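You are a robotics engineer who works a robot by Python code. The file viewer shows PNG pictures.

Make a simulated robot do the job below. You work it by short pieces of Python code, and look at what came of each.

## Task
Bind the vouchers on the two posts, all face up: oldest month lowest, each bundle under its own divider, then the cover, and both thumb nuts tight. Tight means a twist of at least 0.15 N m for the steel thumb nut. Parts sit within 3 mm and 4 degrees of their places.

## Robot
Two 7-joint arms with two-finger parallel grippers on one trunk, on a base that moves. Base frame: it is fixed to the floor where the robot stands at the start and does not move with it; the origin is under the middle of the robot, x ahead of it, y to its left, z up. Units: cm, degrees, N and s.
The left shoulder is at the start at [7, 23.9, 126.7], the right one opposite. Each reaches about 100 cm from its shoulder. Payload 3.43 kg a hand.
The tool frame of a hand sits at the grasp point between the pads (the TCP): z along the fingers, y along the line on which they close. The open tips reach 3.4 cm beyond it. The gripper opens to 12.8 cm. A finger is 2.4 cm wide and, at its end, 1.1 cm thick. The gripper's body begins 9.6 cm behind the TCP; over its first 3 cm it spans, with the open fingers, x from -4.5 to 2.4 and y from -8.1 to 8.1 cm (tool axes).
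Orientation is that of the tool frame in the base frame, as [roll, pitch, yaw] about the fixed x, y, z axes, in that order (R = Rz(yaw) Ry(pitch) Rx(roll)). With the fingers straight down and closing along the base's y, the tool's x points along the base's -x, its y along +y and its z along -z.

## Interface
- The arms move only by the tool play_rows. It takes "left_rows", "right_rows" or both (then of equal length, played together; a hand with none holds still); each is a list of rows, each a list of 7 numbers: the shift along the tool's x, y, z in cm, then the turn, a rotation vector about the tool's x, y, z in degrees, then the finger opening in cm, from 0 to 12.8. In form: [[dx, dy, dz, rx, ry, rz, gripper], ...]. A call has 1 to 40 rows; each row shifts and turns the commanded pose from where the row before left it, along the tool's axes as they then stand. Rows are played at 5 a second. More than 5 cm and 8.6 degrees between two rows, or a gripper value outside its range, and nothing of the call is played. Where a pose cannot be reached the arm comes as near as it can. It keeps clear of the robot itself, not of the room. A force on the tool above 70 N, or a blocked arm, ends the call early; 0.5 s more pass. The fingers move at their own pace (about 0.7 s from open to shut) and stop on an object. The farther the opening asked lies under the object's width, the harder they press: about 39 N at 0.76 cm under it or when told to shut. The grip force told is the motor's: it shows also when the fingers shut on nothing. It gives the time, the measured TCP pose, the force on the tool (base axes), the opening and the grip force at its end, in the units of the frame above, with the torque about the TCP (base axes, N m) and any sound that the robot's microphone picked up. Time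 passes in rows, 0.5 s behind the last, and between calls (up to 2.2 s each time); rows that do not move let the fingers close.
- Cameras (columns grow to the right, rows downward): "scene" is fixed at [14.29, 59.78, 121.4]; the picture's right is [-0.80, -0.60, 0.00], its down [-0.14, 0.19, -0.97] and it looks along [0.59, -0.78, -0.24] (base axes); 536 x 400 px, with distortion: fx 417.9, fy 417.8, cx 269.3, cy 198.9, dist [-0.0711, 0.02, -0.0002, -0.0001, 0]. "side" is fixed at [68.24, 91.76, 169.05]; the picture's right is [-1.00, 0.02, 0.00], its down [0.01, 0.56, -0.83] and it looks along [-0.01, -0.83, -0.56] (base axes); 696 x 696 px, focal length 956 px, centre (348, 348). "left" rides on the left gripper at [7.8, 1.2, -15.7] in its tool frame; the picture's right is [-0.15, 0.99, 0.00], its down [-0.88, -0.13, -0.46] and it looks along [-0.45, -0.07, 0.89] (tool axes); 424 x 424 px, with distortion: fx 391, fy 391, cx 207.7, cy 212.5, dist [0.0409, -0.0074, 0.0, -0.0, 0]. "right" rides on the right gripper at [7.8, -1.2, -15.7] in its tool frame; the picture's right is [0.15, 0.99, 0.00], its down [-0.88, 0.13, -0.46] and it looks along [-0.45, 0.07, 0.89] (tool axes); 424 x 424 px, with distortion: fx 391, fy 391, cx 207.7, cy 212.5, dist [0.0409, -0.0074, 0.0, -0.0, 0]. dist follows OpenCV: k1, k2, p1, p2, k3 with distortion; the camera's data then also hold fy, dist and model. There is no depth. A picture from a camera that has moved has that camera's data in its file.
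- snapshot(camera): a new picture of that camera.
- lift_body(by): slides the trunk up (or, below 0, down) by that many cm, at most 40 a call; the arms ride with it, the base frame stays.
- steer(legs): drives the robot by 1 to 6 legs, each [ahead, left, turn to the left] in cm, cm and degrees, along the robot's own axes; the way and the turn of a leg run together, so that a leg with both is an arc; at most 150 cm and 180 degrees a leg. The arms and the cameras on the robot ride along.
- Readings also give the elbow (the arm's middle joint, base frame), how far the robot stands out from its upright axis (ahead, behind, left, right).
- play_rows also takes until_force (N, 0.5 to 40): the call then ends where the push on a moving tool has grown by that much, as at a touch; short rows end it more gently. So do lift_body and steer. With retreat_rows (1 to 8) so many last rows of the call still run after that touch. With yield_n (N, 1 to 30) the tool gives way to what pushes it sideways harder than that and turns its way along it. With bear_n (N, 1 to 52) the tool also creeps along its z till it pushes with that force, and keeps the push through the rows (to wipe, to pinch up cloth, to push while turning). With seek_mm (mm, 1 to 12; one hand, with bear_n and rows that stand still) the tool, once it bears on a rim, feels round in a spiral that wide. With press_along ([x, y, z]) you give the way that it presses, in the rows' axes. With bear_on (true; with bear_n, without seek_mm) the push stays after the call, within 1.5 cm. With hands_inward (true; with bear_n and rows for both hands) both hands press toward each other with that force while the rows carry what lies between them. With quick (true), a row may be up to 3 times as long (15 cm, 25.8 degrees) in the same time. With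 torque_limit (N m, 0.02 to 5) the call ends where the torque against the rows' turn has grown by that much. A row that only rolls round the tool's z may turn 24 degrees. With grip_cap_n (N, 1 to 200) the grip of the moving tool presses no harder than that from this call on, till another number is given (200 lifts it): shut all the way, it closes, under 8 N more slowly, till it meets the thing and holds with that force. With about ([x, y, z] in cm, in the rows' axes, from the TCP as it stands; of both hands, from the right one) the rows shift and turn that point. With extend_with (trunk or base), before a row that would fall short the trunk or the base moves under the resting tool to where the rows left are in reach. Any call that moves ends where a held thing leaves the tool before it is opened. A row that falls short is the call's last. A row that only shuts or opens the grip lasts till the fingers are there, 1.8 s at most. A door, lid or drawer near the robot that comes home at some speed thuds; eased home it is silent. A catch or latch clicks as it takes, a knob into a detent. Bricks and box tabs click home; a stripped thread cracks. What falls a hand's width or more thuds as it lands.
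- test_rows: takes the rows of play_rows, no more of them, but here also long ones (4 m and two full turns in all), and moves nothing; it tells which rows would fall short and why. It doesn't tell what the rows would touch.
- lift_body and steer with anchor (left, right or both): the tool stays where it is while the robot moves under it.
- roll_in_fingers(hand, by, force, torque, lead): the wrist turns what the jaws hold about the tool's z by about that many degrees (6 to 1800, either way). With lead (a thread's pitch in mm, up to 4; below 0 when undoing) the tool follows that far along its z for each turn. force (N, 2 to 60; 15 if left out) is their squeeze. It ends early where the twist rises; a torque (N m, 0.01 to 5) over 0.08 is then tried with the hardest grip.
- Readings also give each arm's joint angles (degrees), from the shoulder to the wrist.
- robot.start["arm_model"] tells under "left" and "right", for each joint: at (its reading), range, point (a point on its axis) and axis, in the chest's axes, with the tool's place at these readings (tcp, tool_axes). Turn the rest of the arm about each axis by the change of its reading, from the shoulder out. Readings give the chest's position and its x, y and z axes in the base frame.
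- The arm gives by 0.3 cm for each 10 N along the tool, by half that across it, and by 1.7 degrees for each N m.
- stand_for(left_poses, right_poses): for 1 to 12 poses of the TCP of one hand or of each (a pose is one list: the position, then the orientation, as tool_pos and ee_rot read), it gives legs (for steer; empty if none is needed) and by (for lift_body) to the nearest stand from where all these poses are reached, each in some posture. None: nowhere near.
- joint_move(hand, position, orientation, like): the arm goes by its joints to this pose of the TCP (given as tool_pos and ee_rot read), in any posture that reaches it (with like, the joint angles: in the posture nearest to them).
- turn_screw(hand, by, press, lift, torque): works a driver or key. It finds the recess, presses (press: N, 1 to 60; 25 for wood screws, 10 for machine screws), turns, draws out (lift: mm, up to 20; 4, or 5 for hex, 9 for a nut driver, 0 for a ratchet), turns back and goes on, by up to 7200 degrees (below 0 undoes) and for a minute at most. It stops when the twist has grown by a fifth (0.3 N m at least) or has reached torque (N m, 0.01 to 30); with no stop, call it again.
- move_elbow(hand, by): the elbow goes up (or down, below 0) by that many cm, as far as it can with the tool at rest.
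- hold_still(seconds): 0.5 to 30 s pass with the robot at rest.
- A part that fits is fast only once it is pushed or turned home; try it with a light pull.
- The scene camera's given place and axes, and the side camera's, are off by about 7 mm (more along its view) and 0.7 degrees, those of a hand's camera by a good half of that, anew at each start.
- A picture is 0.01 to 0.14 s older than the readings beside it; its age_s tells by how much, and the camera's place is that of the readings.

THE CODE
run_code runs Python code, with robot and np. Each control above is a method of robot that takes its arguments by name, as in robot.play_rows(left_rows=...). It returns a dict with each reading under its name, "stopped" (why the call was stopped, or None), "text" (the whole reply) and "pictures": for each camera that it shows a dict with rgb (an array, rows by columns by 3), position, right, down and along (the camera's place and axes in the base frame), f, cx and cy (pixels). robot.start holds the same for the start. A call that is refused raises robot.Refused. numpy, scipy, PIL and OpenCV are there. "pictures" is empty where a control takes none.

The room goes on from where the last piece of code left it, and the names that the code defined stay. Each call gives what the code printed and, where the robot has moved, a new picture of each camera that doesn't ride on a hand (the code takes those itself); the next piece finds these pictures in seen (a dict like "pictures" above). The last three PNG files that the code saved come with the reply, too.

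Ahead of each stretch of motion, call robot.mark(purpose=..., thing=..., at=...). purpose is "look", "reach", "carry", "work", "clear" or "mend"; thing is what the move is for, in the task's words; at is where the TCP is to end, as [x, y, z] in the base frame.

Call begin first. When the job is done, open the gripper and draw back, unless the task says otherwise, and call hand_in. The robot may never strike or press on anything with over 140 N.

Request:
begin()

```text
The code runs in /workdir/runs/start0.
time_s: 0.0
left_tool_pos: [66.32, 3.07, 115.95]
left_ee_rot: [-179.9, -0.1, -179.9]
left_ft_force: [-0.2, 0.4, 0.2]
left_torque: [-0.04, 0.0, -0.01]
left_finger_gap: 12.8
left_gripper_force: 0.1
left_joint angles: [96.7, 14.4, -79.9, 78.1, -86.1, 102.7, -115.3]
left_elbow: [48.76, 31.54, 132.2]
right_tool_pos: [46.0, -38.88, 122.98]
right_ee_rot: [-180.0, -0.2, -180.0]
right_ft_force: [-0.5, -0.7, -0.1]
right_torque: [0.01, 0.0, 0.04]
right_finger_gap: 12.79
right_gripper_force: 0.0
right_joint angles: [-15.2, 129.3, 22.9, 117.5, -54.5, 76.1, -143.6]
right_elbow: [17.28, -56.38, 153.18]
trunk travel left (down, up): [-74.7, 19.3]
robot x, y, heading: [0.05, -0.03, -0.1]
stands out: [71.6, 29.9, 39.0, 65.3]
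chest position: [0.54, -0.22, 126.67]
chest axes: [[1.0, 0.0, -0.0039], [0.0, 1.0, 0.0013], [0.0039, -0.0013, 1.0]]
at 0 s; pictures: scene, side
```

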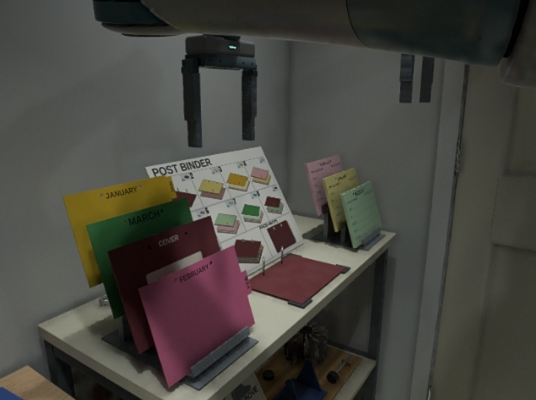

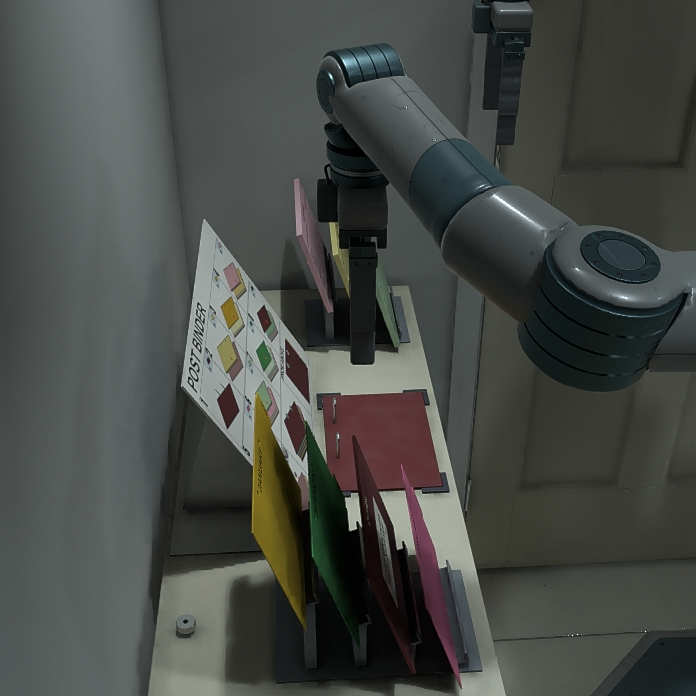

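```python
from PIL import Image
import cv2, json
print(robot.start.keys())
print(robot.start['arm_model'])
P={}
for c in ['scene','side','left','right']:
    r=robot.snapshot(camera=c)
    p=r['pictures'][c]
    P[c]=p
    print(c,{k:v for k,v in p.items() if k!='rgb'})
def save(img,name,s=1,box=None):
    if box is not None:
        img=img[box[1]:box[3],box[0]:box[2]]
    im=cv2.resize(img,None,fx=s,fy=s,interpolation=cv2.INTER_CUBIC)
    Image.fromarray(im).save(name)
save(P['scene']['rgb'],'a.png',3,(30,120,430,400))
save(P['left']['rgb'],'b.png',2)
save(P['right']['rgb'],'c.png',2)
```

```text
dict_keys(['stopped', 'text', 'time_s', 'left_tool_pos', 'left_ee_rot', 'left_ft_force', 'left_torque', 'left_finger_gap', 'left_gripper_force', 'left_joint angles', 'left_elbow', 'right_tool_pos', 'right_ee_rot', 'right_ft_force', 'right_torque', 'right_finger_gap', 'right_gripper_force', 'right_joint angles', 'right_elbow', 'trunk travel left (down, up)', 'robot x, y, heading', 'stands out', 'chest position', 'chest axes', 'pictures', 'arm_model'])
{'left': {'at': [96.69, 14.36, -79.94, 78.07, -86.1, 102.67, -115.29], 'range': [[-66.0, 170.0], [-23.0, 147.0], [-147.0, 147.0], [2.0, 144.0], [-164.0, 164.0], [-115.0, 115.0], [-172.0, 172.0]], 'point': [[6.51, 16.5, 0.04], [6.51, 24.11, 0.03], [18.87, 27.3, 1.52], [48.43, 31.63, 5.68], [55.83, 23.57, 8.32], [65.33, 3.39, 13.44], [65.37, 3.38, 7.94]], 'axis': [[0.0, -1.0, 0.0013], [-0.1204, 0.0013, 0.9927], [-0.9617, -0.2481, -0.1163], [0.1615, -0.1705, -0.972], [-0.4153, 0.8817, -0.2236], [0.9041, 0.4272, 0.0053], [-0.0067, 0.0017, 1.0]], 'slides': [False, False, False, False, False, False, False], 'tcp': [65.49, 3.35, -10.16], 'tool_axes': [[-1.0, 0.0, -0.0067], [0.0, 1.0, -0.0017], [0.0067, -0.0017, -1.0]]}, 'right': {'at':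 [-15.18, 129.35, 22.94, 117.54, -54.47, 76.06, -143.57], 'range': [[-66.0, 170.0], [-23.0, 147.0], [-147.0, 147.0], [2.0, 144.0], [-164.0, 164.0], [-115.0, 115.0], [-172.0, 172.0]], 'point': [[6.51, -16.16, 0.08], [6.51, -23.77, 0.09], [8.61, -33.7, 7.98], [16.68, -56.06, 26.55], [27.04, -51.72, 25.86], [44.94, -38.52, 20.45], [44.98, -38.53, 14.95]], 'axis': [[0.0, -1.0, 0.0013], [-0.9661, 0.0004, 0.2581], [0.1637, -0.7725, 0.6136], [-0.1927, 0.5849, 0.7878], [0.7822, 0.5763, -0.2365], [-0.5941, 0.8044, -0.0049], [0.0065, -0.0012, -1.0]], 'slides': [False, False, False, False, False, False, False], 'tcp': [45.1, -38.55, -3.15], 'tool_axes': [[-1.0, -0.0004, -0.0065], [-0.0004, 1.0, -0.0012], [0.0065, -0.0012, -1.0]]}}
scene {'position': array([ 14.29,  59.78, 121.4 ]), 'right': array([-0.7979, -0.6028,  0.    ]), 'down': array([-0.1432,  0.1895, -0.9714]), 'along': array([ 0.5855, -0.7751, -0.2375]), 'f': 417.9, 'cx': 269.3, 'cy': 198.9, 'fy': 417.8, 'dist': array([-0.0711,  0.02  , -0.0002, -0.0001,  0.    ]), 'model': 'radial', 'age_s': 0.034}
side {'position': array([ 68.24,  91.76, 169.05]), 'right': array([-0.9999,  0.0159,  0.    ]), 'down': array([ 0.0089,  0.5586, -0.8294]), 'along': array([-0.0132, -0.8293, -0.5586]), 'f': 956.1, 'cx': 348.0, 'cy': 348.0, 'age_s': 0.045}
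left {'position': array([ 58.47,   4.25, 131.61]), 'right': array([0.1473, 0.9891, 0.0012]), 'down': array([ 0.8811, -0.1318,  0.4542]), 'along': array([ 0.4494, -0.0658, -0.8909]), 'f': 391.0, 'cx': 207.7, 'cy': 212.5, 'fy': 391.0, 'dist': array([ 0.0409, -0.0074,  0.    , -0.    ,  0.    ]), 'model': 'radial', 'age_s': 0.031}
right {'position': array([ 38.47, -39.79, 138.64]), 'right': array([-0.1464,  0.9893,  0.002 ]), 'down': array([0.8815, 0.1296, 0.4539]), 'along': array([ 0.4487,  0.0682, -0.8911]), 'f': 391.0, 'cx': 207.7, 'cy': 212.5, 'fy': 391.0, 'dist': array([ 0.0409, -0.0074,  0.    , -0.    ,  0.    ]), 'model': 'radial', 'age_s': 0.046}
at 0 s; pictures: a.png, b.png, c.png
```

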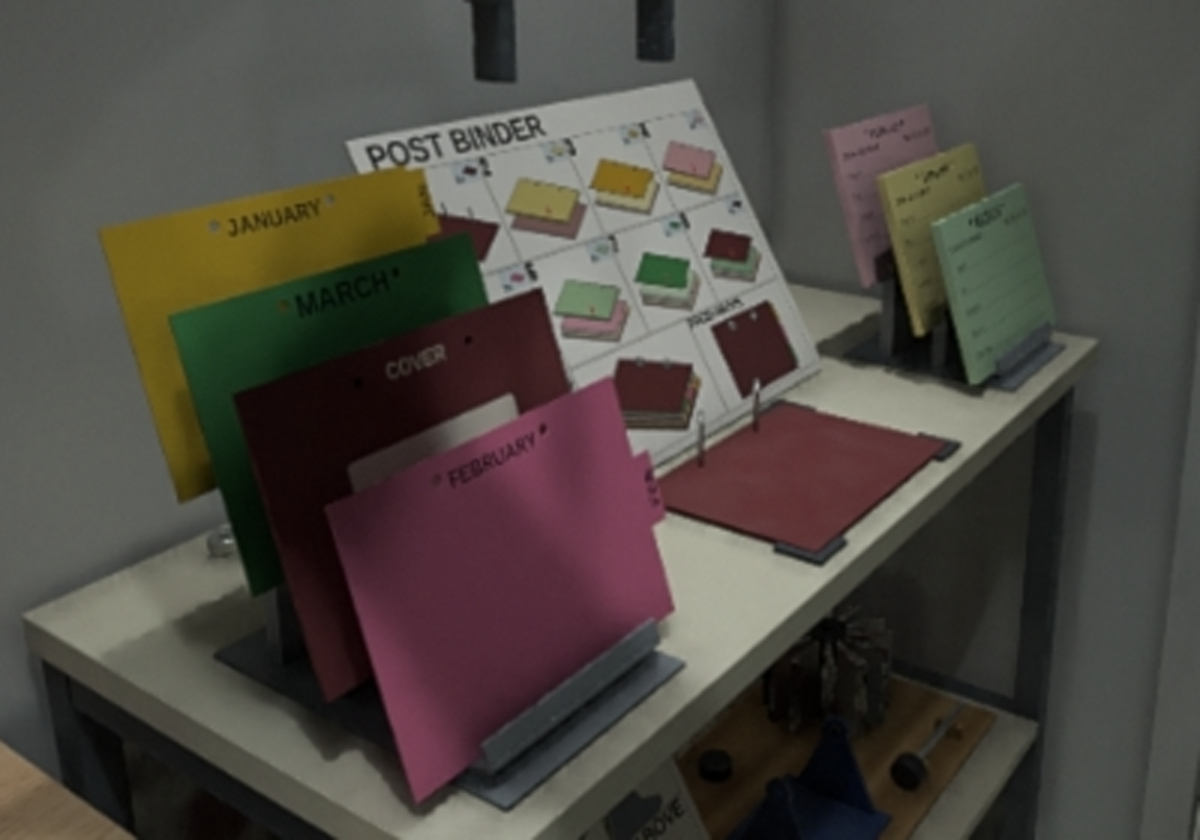

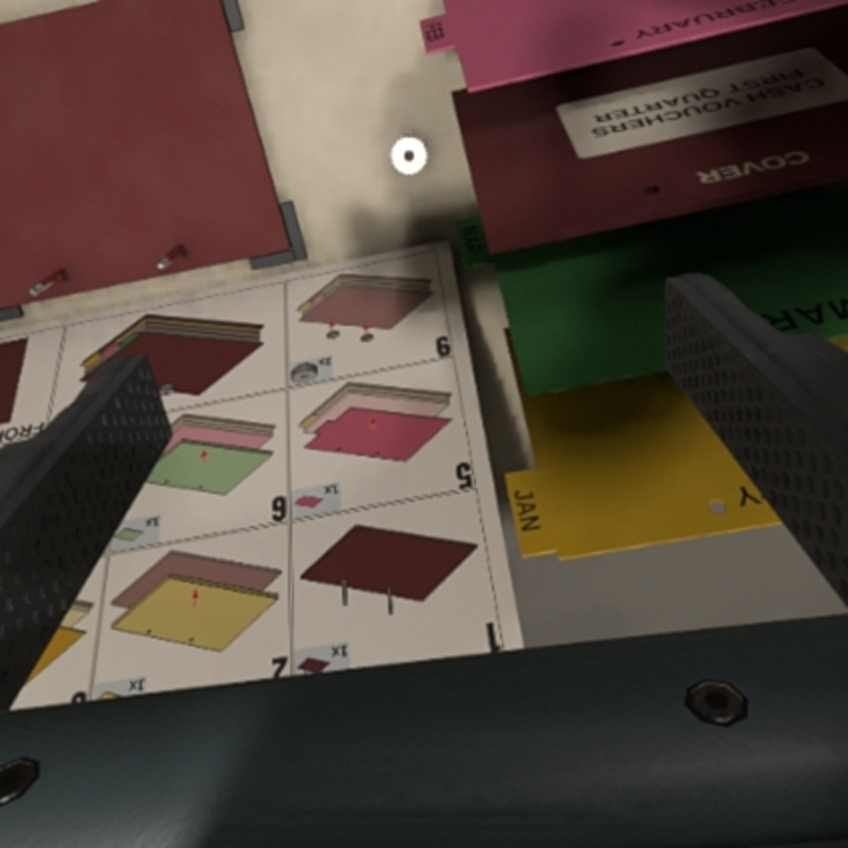

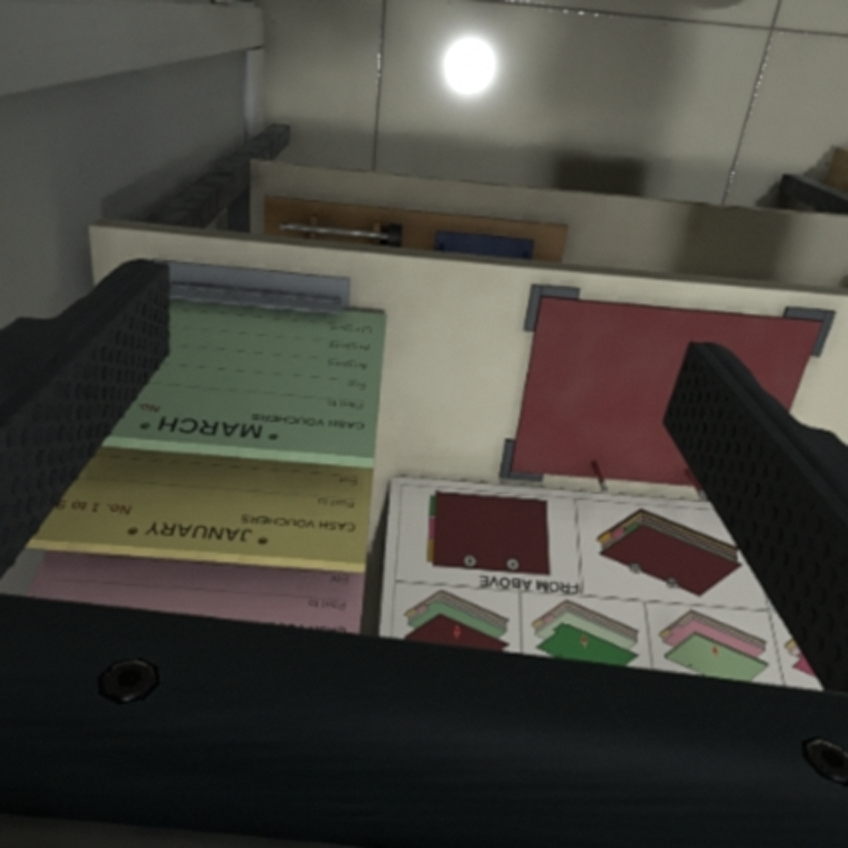

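```python
def gam(img,g=0.6):
    return (255*(img/255.)**g).astype(np.uint8)
def crop(img,name,box,s=4,g=0.7,grid=20):
    im=cv2.resize(gam(img[box[1]:box[3],box[0]:box[2]],g),None,fx=s,fy=s,interpolation=cv2.INTER_CUBIC)
    im=np.ascontiguousarray(im)
    if grid:
        for x in range((box[0]//grid+1)*grid,box[2],grid):
            X=int((x-box[0]+0.5)*s)
            cv2.line(im,(X,0),(X,8),(0,255,255),1); cv2.putText(im,str(x),(X-12,20),0,0.4,(0,255,255),1)
            for y in range((box[1]//grid+1)*grid,box[3],grid):
                Y=int((y-box[1]+0.5)*s)
                cv2.circle(im,(X,Y),1,(0,255,255),-1)
        for y in range((box[1]//grid+1)*grid,box[3],grid):
            Y=int((y-box[1]+0.5)*s)
            cv2.line(im,(0,Y),(8,Y),(0,255,255),1); cv2.putText(im,str(y),(10,Y+4),0,0.4,(0,255,255),1)
    Image.fromarray(im).save(name)
crop(P['side']['rgb'],'a.png',(160,360,520,696),3)
crop(P['side']['rgb'],'b.png',(260,160,460,380),5)
crop(P['scene']['rgb'],'c.png',(220,140,410,320),6)
```

```text
at 0 s; pictures: a.png, b.png, c.png
```

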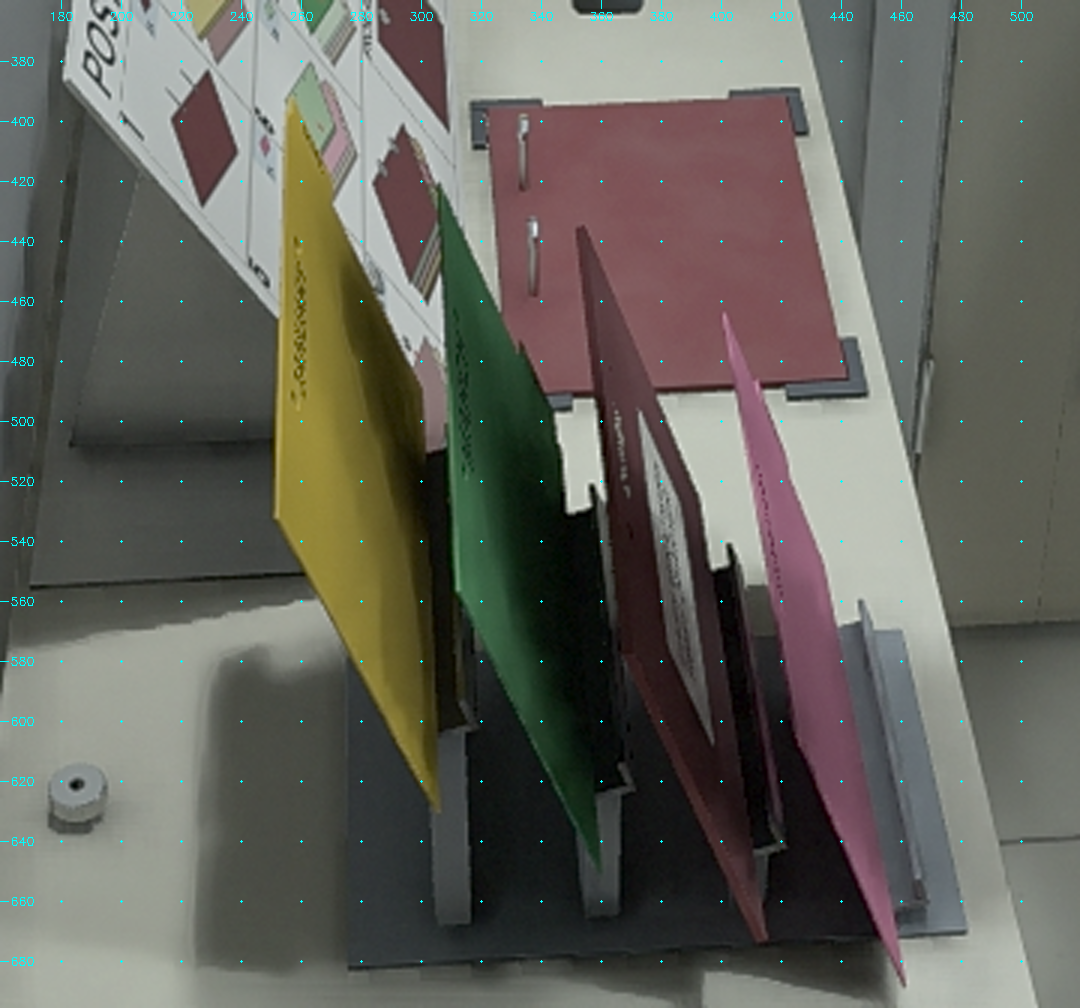

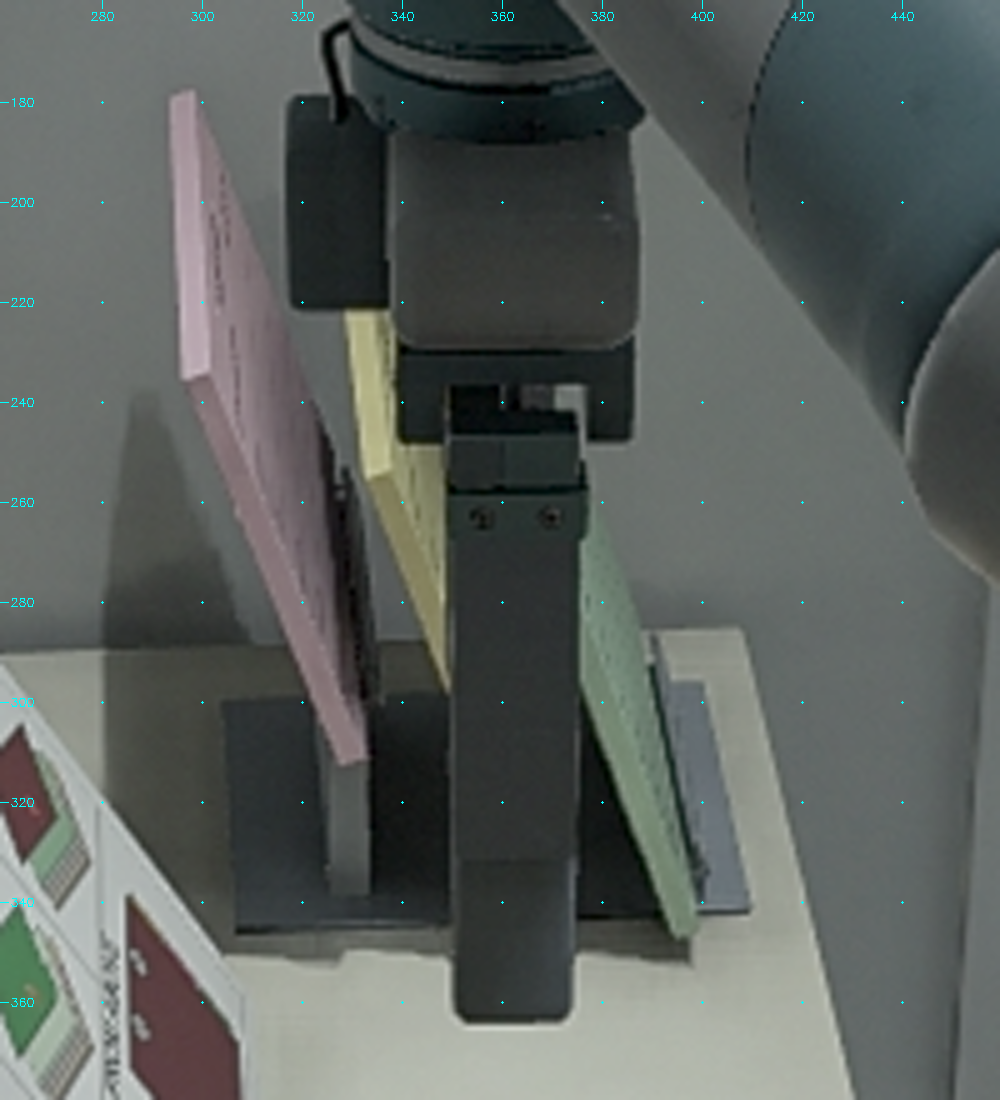

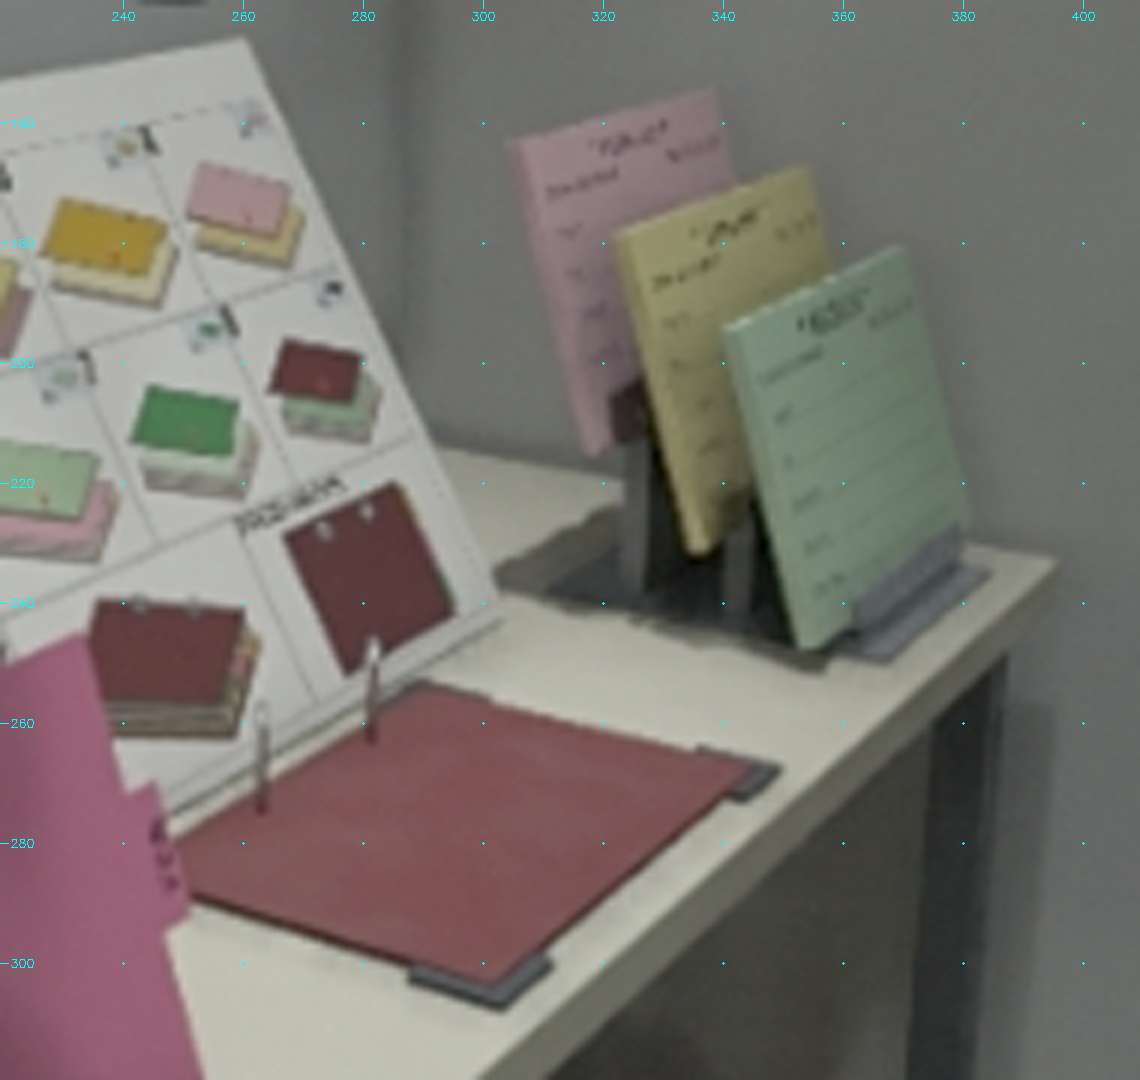

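```python
crop(P['left']['rgb'],'a.png',(0,0,424,320),3)
crop(P['right']['rgb'],'b.png',(0,100,424,360),3)
crop(P['scene']['rgb'],'c.png',(30,160,290,400),4.5)
```

```text
at 0 s; pictures: a.png, b.png, c.png
```

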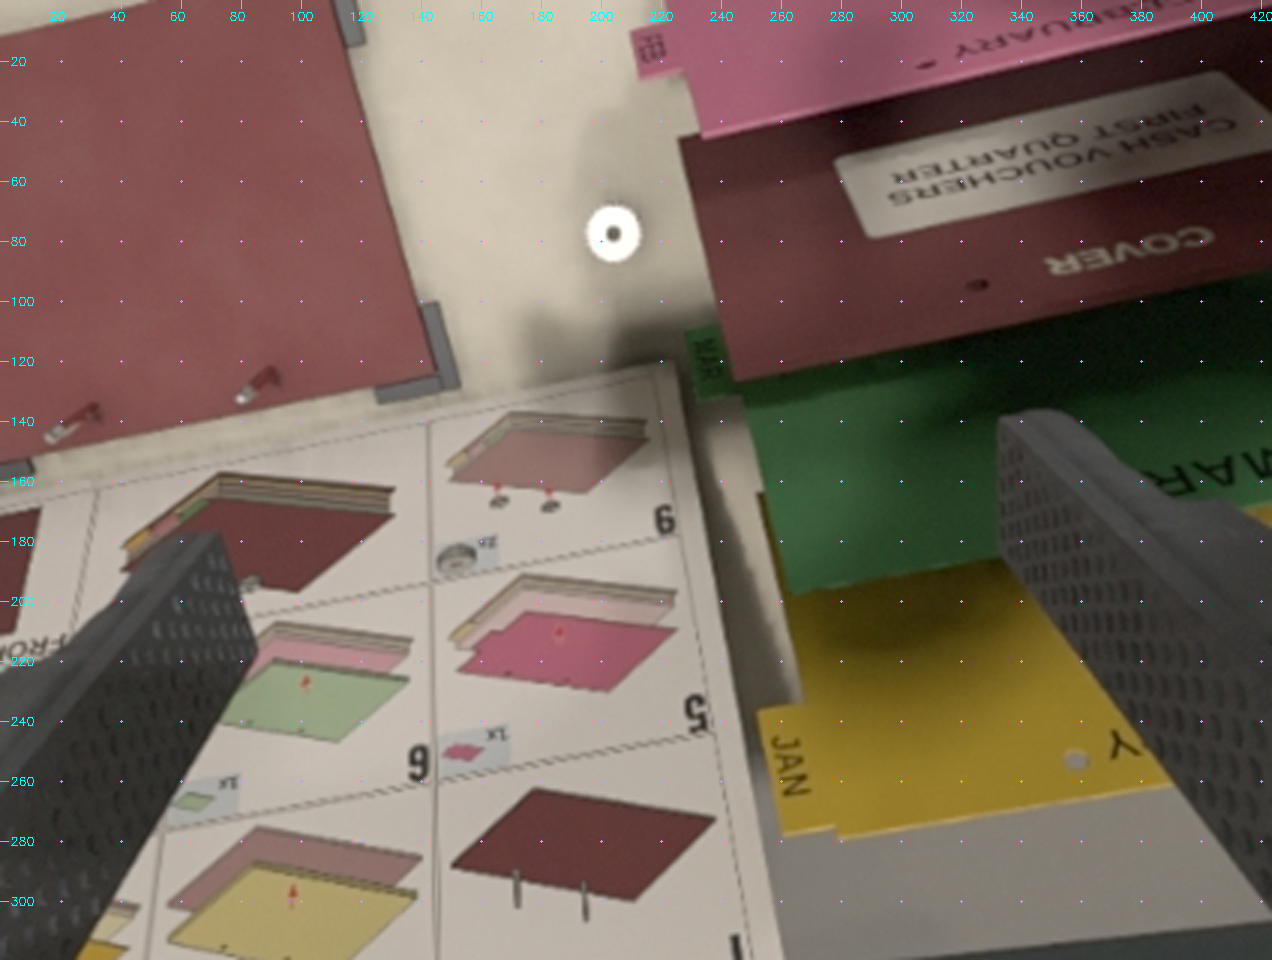

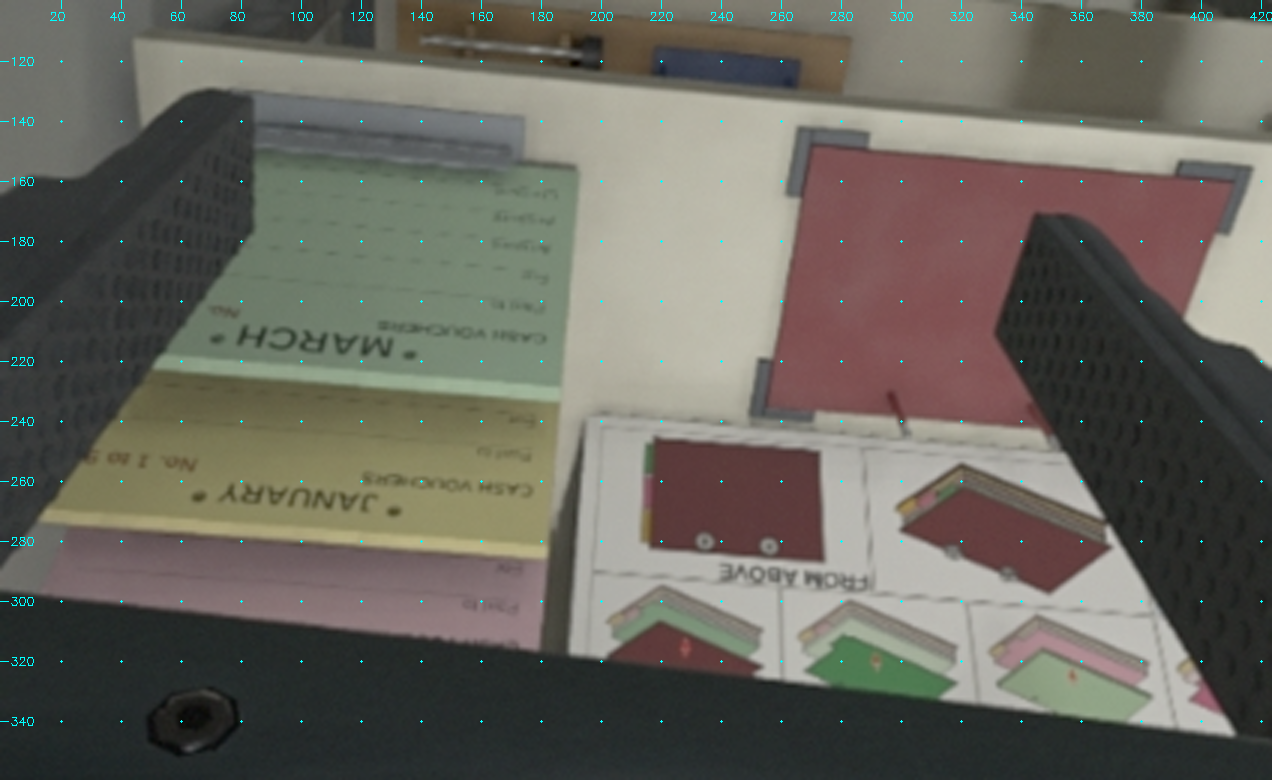

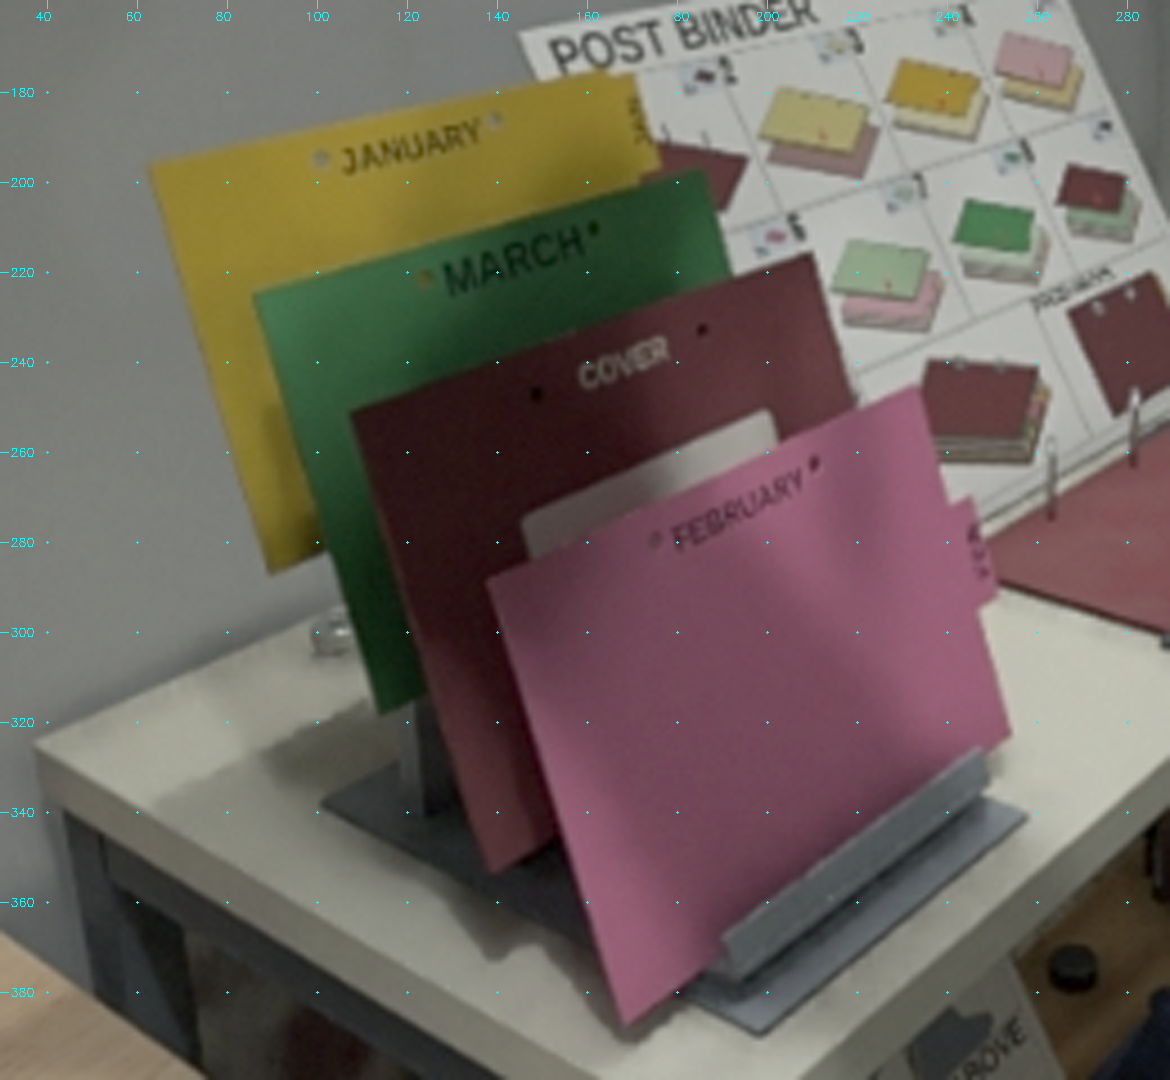

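```python
from scipy.spatial.transform import Rotation as Rot
from scipy.optimize import least_squares
np.set_printoptions(precision=2,suppress=True,linewidth=150)
def camR(p):
    M=np.array([p['right'],p['down'],p['along']]).T
    u,_,vt=np.linalg.svd(M); return u@vt
def K(p): return np.array([[p['f'],0,p['cx']],[0,p.get('fy',p['f']),p['cy']],[0,0,1.]])
def D(p): return np.array(p.get('dist',np.zeros(5)),float)
def ray(p,uv):
    x=cv2.undistortPoints(np.array([[uv]],float),K(p),D(p))[0,0]
    d=camR(p)@np.array([x[0],x[1],1]); return np.array(p['position'],float),d/np.linalg.norm(d)
def proj(p,X):
    X=np.atleast_2d(np.array(X,float))
    Xc=(X-np.array(p['position']))@camR(p)
    x=Xc[:,0]/Xc[:,2]; y=Xc[:,1]/Xc[:,2]; d=D(p); r2=x*x+y*y
    k=1+d[0]*r2+d[1]*r2**2+d[4]*r2**3
    xd=x*k+2*d[2]*x*y+d[3]*(r2+2*x*x); yd=y*k+d[2]*(r2+2*y*y)+2*d[3]*x*y
    o=np.stack([p['f']*xd+p['cx'],p.get('fy',p['f'])*yd+p['cy']],1)
    return o if len(o)>1 else o[0]
def tri(obs):
    A=np.zeros((3,3));b=np.zeros(3)
    for p,uv in obs:
        o,d=ray(p,uv); M=np.eye(3)-np.outer(d,d); A+=M; b+=M@o
    X=np.linalg.solve(A,b)
    return X,[np.round(proj(p,X)-uv,1).tolist() for p,uv in obs]
def onz(p,uv,z):
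    o,d=ray(p,uv); return o+d*(z-o[2])/d[2]
def onplane(p,uv,p0,n):
    o,d=ray(p,uv); return o+d*np.dot(p0-o,n)/np.dot(d,n)
def cv(box0,s): return lambda X,Y:(box0[0]+X/s-0.5,box0[1]+Y/s-0.5)
sd1=cv((160,360),3); sd2=cv((260,160),5); sc1=cv((220,140),6); lf=cv((0,0),3); rt=cv((0,100),3); sc2=cv((30,160),4.5)
OBS={
'base_far_R':dict(side=sd1(488,110),scene=sc1(426,686),right=rt(766,408)),
'base_near_R':dict(side=sd1(785,97),scene=sc1(760,765),right=rt(811,144)),
'base_near_L':dict(side=sd1(847,377),scene=sc1(493,982),right=rt(1235,181)),
'postL_foot':dict(side=sd1(534,294),scene=sc1(262,813),left=lf(273,373),right=rt(1032,405)),
'postR_foot':dict(side=sd1(524,189),scene=sc1(371,742),left=lf(96,409),right=rt(891,393)),
'postL_top':dict(side=sd1(534,218),scene=sc1(262,705),left=lf(238,402)),
'postR_top':dict(side=sd1(524,115),scene=sc1(373,638),left=lf(47,440),right=rt(908,436)),
'febD_TR':dict(side=sd1(724,313),scene=sc2(918,385),left=lf(702,137)),
'febD_TL':dict(side=sd1(796,743),scene=sc2(486,580)),
'febD_BL':dict(side=sd1(905,986),scene=sc2(625,1027)),
'cov_TR':dict(side=sd1(582,227),scene=sc2(812,252),left=lf(735,380)),
'cov_TL':dict(side=sd1(628,655),scene=sc2(350,412)),
'cov_BL':dict(side=sd1(764,941),scene=sc2(495,875)),
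'marD_TR':dict(side=sd1(439,184),scene=sc2(703,169),left=lf(793,594)),
'marD_TL':dict(side=sd1(457,591),scene=sc2(253,295)),
'marD_BL':dict(side=sd1(600,873),scene=sc2(380,715)),
'janD_TR':dict(side=sd1(290,98),scene=sc2(607,69),left=lf(838,839)),
'janD_TL':dict(side=sd1(276,517),scene=sc2(149,164)),
'janD_BL':dict(side=sd1(439,812),scene=sc2(270,574)),
'janD_hR':dict(scene=sc2(495,120),left=lf(1076,760)),
'cov_hR':dict(scene=sc2(702,329),left=lf(977,285)),
'febD_hR':dict(scene=sc2(814,463),left=lf(926,65)),
'nut2':dict(side=sd1(77,785),scene=sc2(333,620)),
'marB_TL':dict(scene=sc1(735,330),right=rt(561,387)),
'marB_BL':dict(scene=sc1(805,648),right=rt(578,168),side=sd2(696,935)),
'janB_TL':dict(scene=sc1(628,235),right=rt(548,545),side=sd2(390,473)),
'febB_TL':dict(scene=sc1(520,140),side=sd2(210,373)),
'febB_TR':dict(scene=sc1(716,88),side=sd2(194,91)),
'febB_BL':dict(scene=sc1(600,457),side=sd2(366,760)),
'sign_BR':dict(scene=sc1(503,618),right=rt(585,418),side=sd2(243,990)),
'table_nR':dict(scene=sc1(1058,562),right=rt(135,39),side=sd2(742,628)),
}
X0={}
for k,o in OBS.items():
    X,e=tri([(P[c],uv) for c,uv in o.items()]); X0[k]=X; print(k,X,e)
```

```text
base_far_R [ 71.04 -26.19  80.96] [[-4.6, -1.3], [3.7, 1.7], [3.0, 2.1]]
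base_near_R [ 55.52 -27.18  80.88] [[-3.3, -1.4], [3.4, 1.7], [2.3, 2.6]]
base_near_L [54.36 -5.33 80.97] [[-3.1, 0.5], [3.8, 1.2], [2.1, 2.6]]
postL_foot [ 68.78 -11.79  81.  ] [[-5.0, -1.9], [4.7, 0.7], [5.6, -2.6], [0.2, 2.6]]
postR_foot [ 69.22 -19.78  81.1 ] [[-4.7, -2.6], [4.6, 1.1], [5.5, -2.4], [0.7, 3.1]]
postL_top [ 68.85 -11.76  85.71] [[-5.8, -2.5], [4.3, -0.2], [7.7, -1.9]]
postR_top [ 69.19 -19.82  85.67] [[-4.9, -2.8], [4.7, 1.0], [6.6, -2.5], [0.8, 3.0]]
febD_TR [61.33  6.73 95.52] [[-5.3, -0.9], [4.8, 0.4], [7.7, -0.7]]
febD_TL [59.81 29.14 96.29] [[-0.2, 1.7], [0.8, -1.0]]
febD_BL [55.27 28.52 82.45] [[0.1, 4.4], [1.9, -2.8]]
cov_TR [ 66.98   6.75 100.01] [[-6.3, -1.5], [4.8, 0.7], [8.7, -2.2]]
cov_TL [ 65.34  29.63 100.73] [[-0.5, 3.9], [1.7, -2.1]]
cov_BL [60.44 29.22 86.03] [[-0.1, 3.9], [1.7, -2.3]]
marD_TR [ 72.3    7.6  102.84] [[-6.2, -1.7], [5.1, 1.0], [9.7, -1.4]]
marD_TL [ 70.65  29.56 103.54] [[-0.7, 4.2], [1.7, -2.0]]
marD_BL [66.11 29.26 89.76] [[-0.2, 4.1], [1.7, -2.2]]
janD_TR [ 77.65   7.83 106.73] [[-6.7, 0.6], [5.9, 0.0], [10.2, -0.8]]
janD_TL [ 75.97  29.95 107.23] [[-0.7, 3.9], [1.6, -1.8]]
janD_BL [71.42 29.68 93.45] [[-0.4, 4.2], [1.7, -2.1]]
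janD_hR [ 77.88  14.2  105.13] [[3.4, 2.2], [7.1, 6.5]]
cov_hR [66.46 13.48 98.47] [[4.3, 1.2], [6.9, 6.2]]
febD_hR [61.04 13.12 94.32] [[4.3, 0.6], [6.0, 6.0]]
nut2 [85.43 19.77 83.32] [[-0.4, 3.3], [1.2, -1.5]]
marB_TL [ 63.5  -38.58  95.76] [[2.4, 1.5], [1.0, 5.8]]
marB_BL [ 58.53 -38.57  81.75] [[5.1, 1.9], [3.5, 4.8], [-4.2, -1.4]]
janB_TL [ 68.42 -37.97  99.44] [[3.4, 1.9], [4.0, 2.8], [-4.2, -2.2]]
febB_TL [ 73.09 -34.43 104.3 ] [[0.1, -0.1], [-0.1, 0.2]]
febB_TR [ 74.08 -54.7  104.35] [[-0.1, 0.1], [0.1, -0.2]]
febB_BL [ 68.68 -34.88  90.42] [[0.4, -0.6], [-0.5, 1.1]]
sign_BR [ 73.36 -36.35  80.91] [[4.0, 0.9], [2.6, 2.7], [-4.1, 0.3]]
table_nR [ 55.38 -60.78  80.62] [[3.6, 1.2], [4.0, 3.5], [-3.2, -2.1]]
at 0 s; pictures: none, as the robot has not moved
```

```python
crop(P['scene']['rgb'],'a.png',(160,20,450,160),4.5,g=0.5)
crop(P['side']['rgb'],'b.png',(300,0,560,380),3,g=0.6)
crop(P['side']['rgb'],'c.png',(120,180,460,696),2,g=0.6)
```

```text
at 0 s; pictures: a.png, b.png, c.png
```

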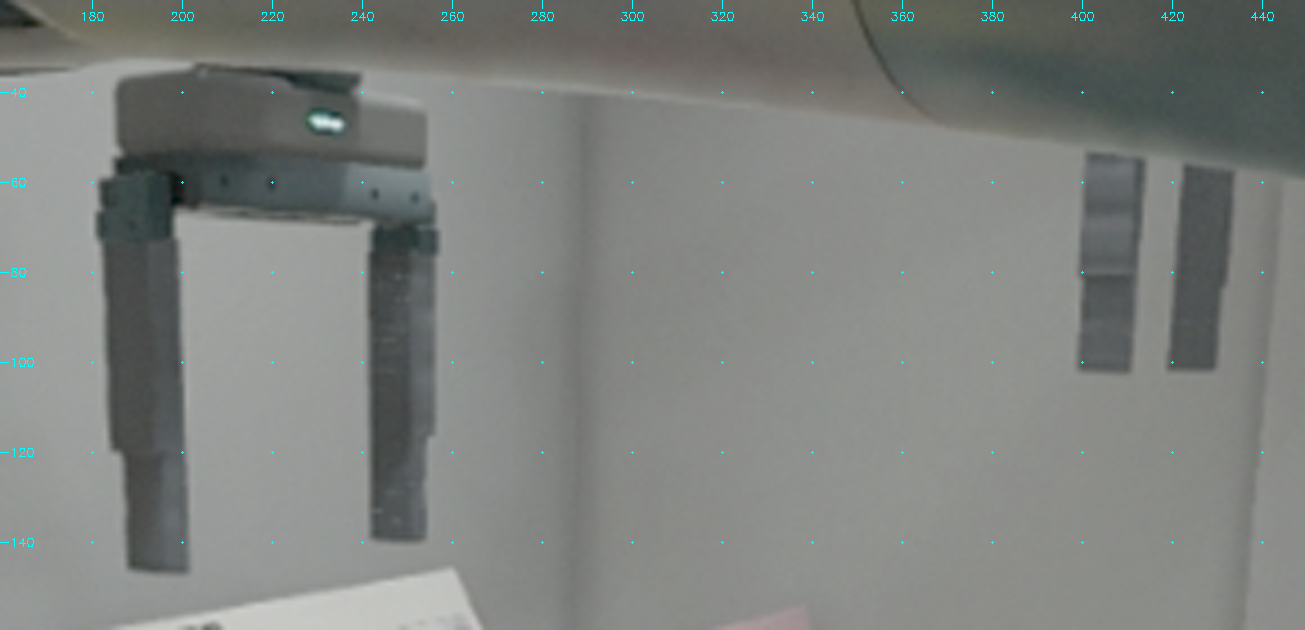

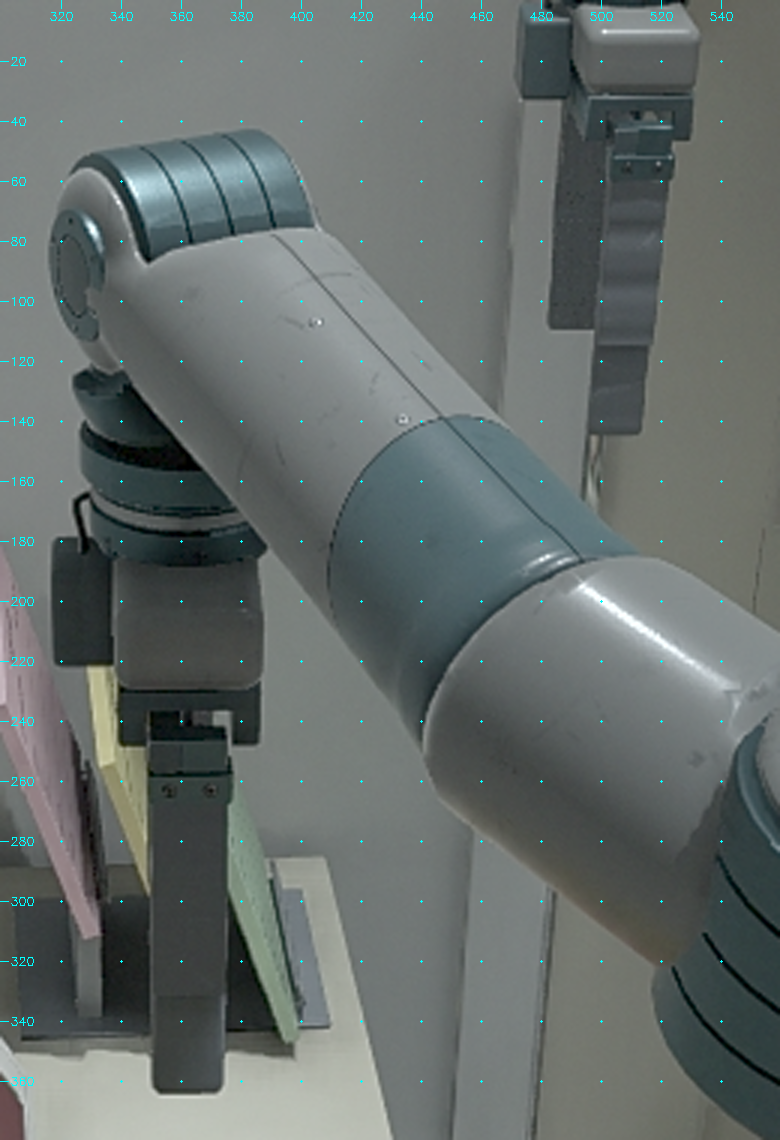

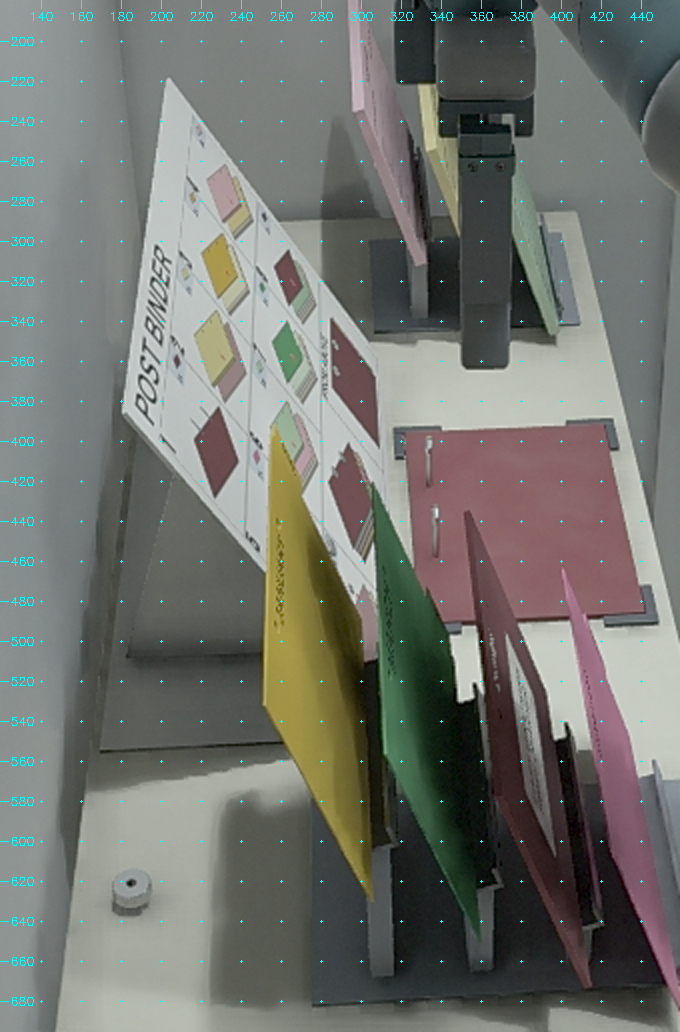

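```python
def pose(r,h):
    return np.array(r[h+'_tool_pos'],float),Rot.from_euler('xyz',r[h+'_ee_rot'],degrees=True).as_matrix()
S0=robot.start
pL,RL=pose(S0,'left'); pR,RR=pose(S0,'right')
sc3=cv((160,20),4.5); sd3=cv((300,0),3); sd4=cv((120,180),2)
OBS['sign_TR']=dict(scene=sc1(246,38),side=sd4(168,78))
OBS['sign_TL']=dict(scene=sc2(518,31),side=sd4(123,412))
KN=[('side',pL+RL@[0,7.5,3.4],sd2(513.5,1023)),
('side',pR+RR@[0,7.5,3.4],sd3(615,434)),
('side',pR+RR@[-1.2,-6.4,3.4],sd3(549,329)),
('scene',pL+RL@[0,6.95,3.4],sc3(158.5,571)),
('scene',pL+RL@[0,-6.95,3.4],sc3(399,540)),
('scene',pR+RR@[0,6.95,3.4],sc3(1104,372)),
('scene',pR+RR@[0,-6.95,3.4],sc3(1192.5,370)),
]
for c,X,uv in KN: print(c,proj(P[c],X)-uv)
def adj(p,x):
    q=dict(p); R=camR(p); q['position']=np.array(p['position'])+R@x[:3]
    R2=R@Rot.from_rotvec(x[3:],degrees=True).as_matrix()
    q['right'],q['down'],q['along']=R2.T; return q
cams=['scene','side','left','right']; keys=list(OBS)
for k in keys: X0[k]=tri([(P[c],uv) for c,uv in OBS[k].items()])[0]
def res(v):
    C={c:adj(P[c],v[6*i:6*i+6]) for i,c in enumerate(cams)}
    X=dict(zip(keys,v[24:].reshape(-1,3))); r=[]
    for k in keys:
        for c,uv in OBS[k].items(): r+=list((proj(C[c],X[k])-uv)/0.6)
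    for c,Y,uv in KN: r+=list((proj(C[c],Y)-uv)/0.7)
    for i,c in enumerate(cams):
        s=np.array([.5,.5,.9,.5,.5,.5])*(1 if i<2 else .55); r+=list(v[6*i:6*i+6]/s)
    zs=[X[k][2] for k in ['base_far_R','base_near_R','base_near_L','postL_foot','postR_foot']]
    r+=list((np.array(zs)-np.mean(zs))/0.05)
    for a in ['febD','cov','marD','janD','febB']: r.append((X[a+'_TR'][2]-X[a+'_TL'][2])/0.05)
    return np.array(r)
v0=np.concatenate([np.zeros(24)]+[X0[k] for k in keys])
sol=least_squares(res,v0,loss='soft_l1')
CAL={c:sol.x[6*i:6*i+6] for i,c in enumerate(cams)}; print(CAL)
C={c:adj(P[c],CAL[c]) for c in cams}
X1=dict(zip(keys,sol.x[24:].reshape(-1,3)))
for k in keys: print(k,X1[k],[np.round(proj(C[c],X1[k])-uv,1).tolist() for c,uv in OBS[k].items()])
```

```text
side [-7.95 -1.59]
side [-7.33 -1.64]
side [-7.06 -2.27]
scene [7.18 4.07]
scene [5.11 3.72]
scene [2.07 4.28]
scene [1.69 4.01]
{'scene': array([ 0.5 , -0.09,  1.63, -0.43,  0.33, -0.09]), 'side': array([-0.27,  0.03, -0.25,  0.11, -0.32, -0.01]), 'left': array([ 0.1 , -0.07,  0.61,  0.06,  0.23,  0.2 ]), 'right': array([-0.13,  0.21,  0.77, -0.33, -0.2 , -0.19])}
base_far_R [ 71.5  -26.97  80.53] [[-0.3, -0.5], [-0.2, 0.0], [0.3, -0.5]]
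base_near_R [ 56.01 -27.88  80.52] [[0.2, -0.5], [-0.6, 0.0], [0.1, -0.0]]
base_near_L [54.81 -6.19 80.54] [[0.1, 0.1], [-0.2, 0.1], [-0.2, -0.1]]
postL_foot [ 69.13 -12.23  80.54] [[-0.2, 0.0], [-0.1, 0.0], [-0.1, -0.2], [-0.0, -0.0]]
postR_foot [ 69.59 -20.23  80.54] [[-0.0, 0.1], [0.1, 0.5], [-0.1, 0.1], [0.1, 0.1]]
postL_top [ 69.13 -12.44  84.98] [[-0.4, 0.0], [0.5, -0.2], [0.1, -0.2]]
postR_top [ 69.53 -20.29  85.15] [[0.0, -0.3], [0.3, 0.2], [0.3, 0.1], [-0.0, -0.0]]
febD_TR [61.51  6.3  95.17] [[0.5, 0.4], [-0.3, -0.3], [-0.2, 0.2]]
febD_TL [60.38 27.5  95.16] [[0.1, -2.3], [-1.0, 1.1]]
febD_BL [55.83 26.88 81.11] [[-0.0, 0.4], [0.2, -0.4]]
cov_TR [67.19  6.24 99.58] [[-0.6, 0.0], [-0.4, -0.3], [-0.1, -0.5]]
cov_TL [66.   27.94 99.58] [[0.0, -0.0], [-0.0, -0.0]]
cov_BL [61.08 27.56 84.69] [[0.0, -0.1], [-0.0, 0.1]]
marD_TR [ 72.51   7.01 102.34] [[0.1, 0.0], [0.1, 0.0], [0.0, 0.1]]
marD_TL [ 71.42  27.77 102.34] [[-0.0, 0.2], [0.2, -0.2]]
marD_BL [66.85 27.54 88.41] [[0.0, -0.0], [-0.0, 0.0]]
janD_TR [ 77.91   7.21 106.08] [[-0.2, 3.6], [0.6, -0.6], [-0.1, -0.0]]
janD_TL [ 76.87  28.14 106.06] [[0.1, -0.1], [-0.3, -0.3]]
janD_BL [72.27 27.91 92.08] [[-0.0, 0.0], [0.0, -0.0]]
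janD_hR [ 77.17  13.69 104.95] [[0.2, 0.1], [0.1, 0.1]]
cov_hR [66.04 13.07 98.3 ] [[0.6, 0.1], [0.2, 0.2]]
febD_hR [60.72 12.79 94.18] [[0.3, 0.0], [0.1, 0.1]]
nut2 [86.76 17.59 81.46] [[0.0, -0.0], [-0.0, 0.0]]
marB_TL [ 63.47 -38.99  95.36] [[-0.1, -0.0], [-0.0, -0.0]]
marB_BL [ 58.9  -39.4   81.25] [[1.9, 0.5], [0.0, 0.8], [0.1, -0.0]]
janB_TL [ 68.87 -38.67  99.01] [[-0.3, -0.1], [-0.0, -0.1], [0.1, -0.0]]
febB_TL [ 74.31 -38.25 102.71] [[-0.0, 0.3], [-0.0, -0.0]]
febB_TR [ 75.45 -59.28 102.71] [[-0.3, 0.1], [0.1, -0.2]]
febB_BL [ 69.76 -38.65  88.58] [[0.2, -0.3], [-0.1, 0.2]]
sign_BR [ 73.83 -37.11  80.57] [[0.2, -1.3], [-0.2, 0.3], [0.2, 1.0]]
table_nR [ 55.94 -61.65  80.02] [[-0.1, -0.2], [-0.0, -0.0], [0.0, 0.2]]
sign_TR [ 88.61 -36.23 106.46] [[-0.2, 0.3], [0.1, -0.2]]
sign_TL [ 86.33   5.65 106.45] [[-0.2, 0.3], [0.1, -0.2]]
at 0 s; pictures: none, as the robot has not moved
```

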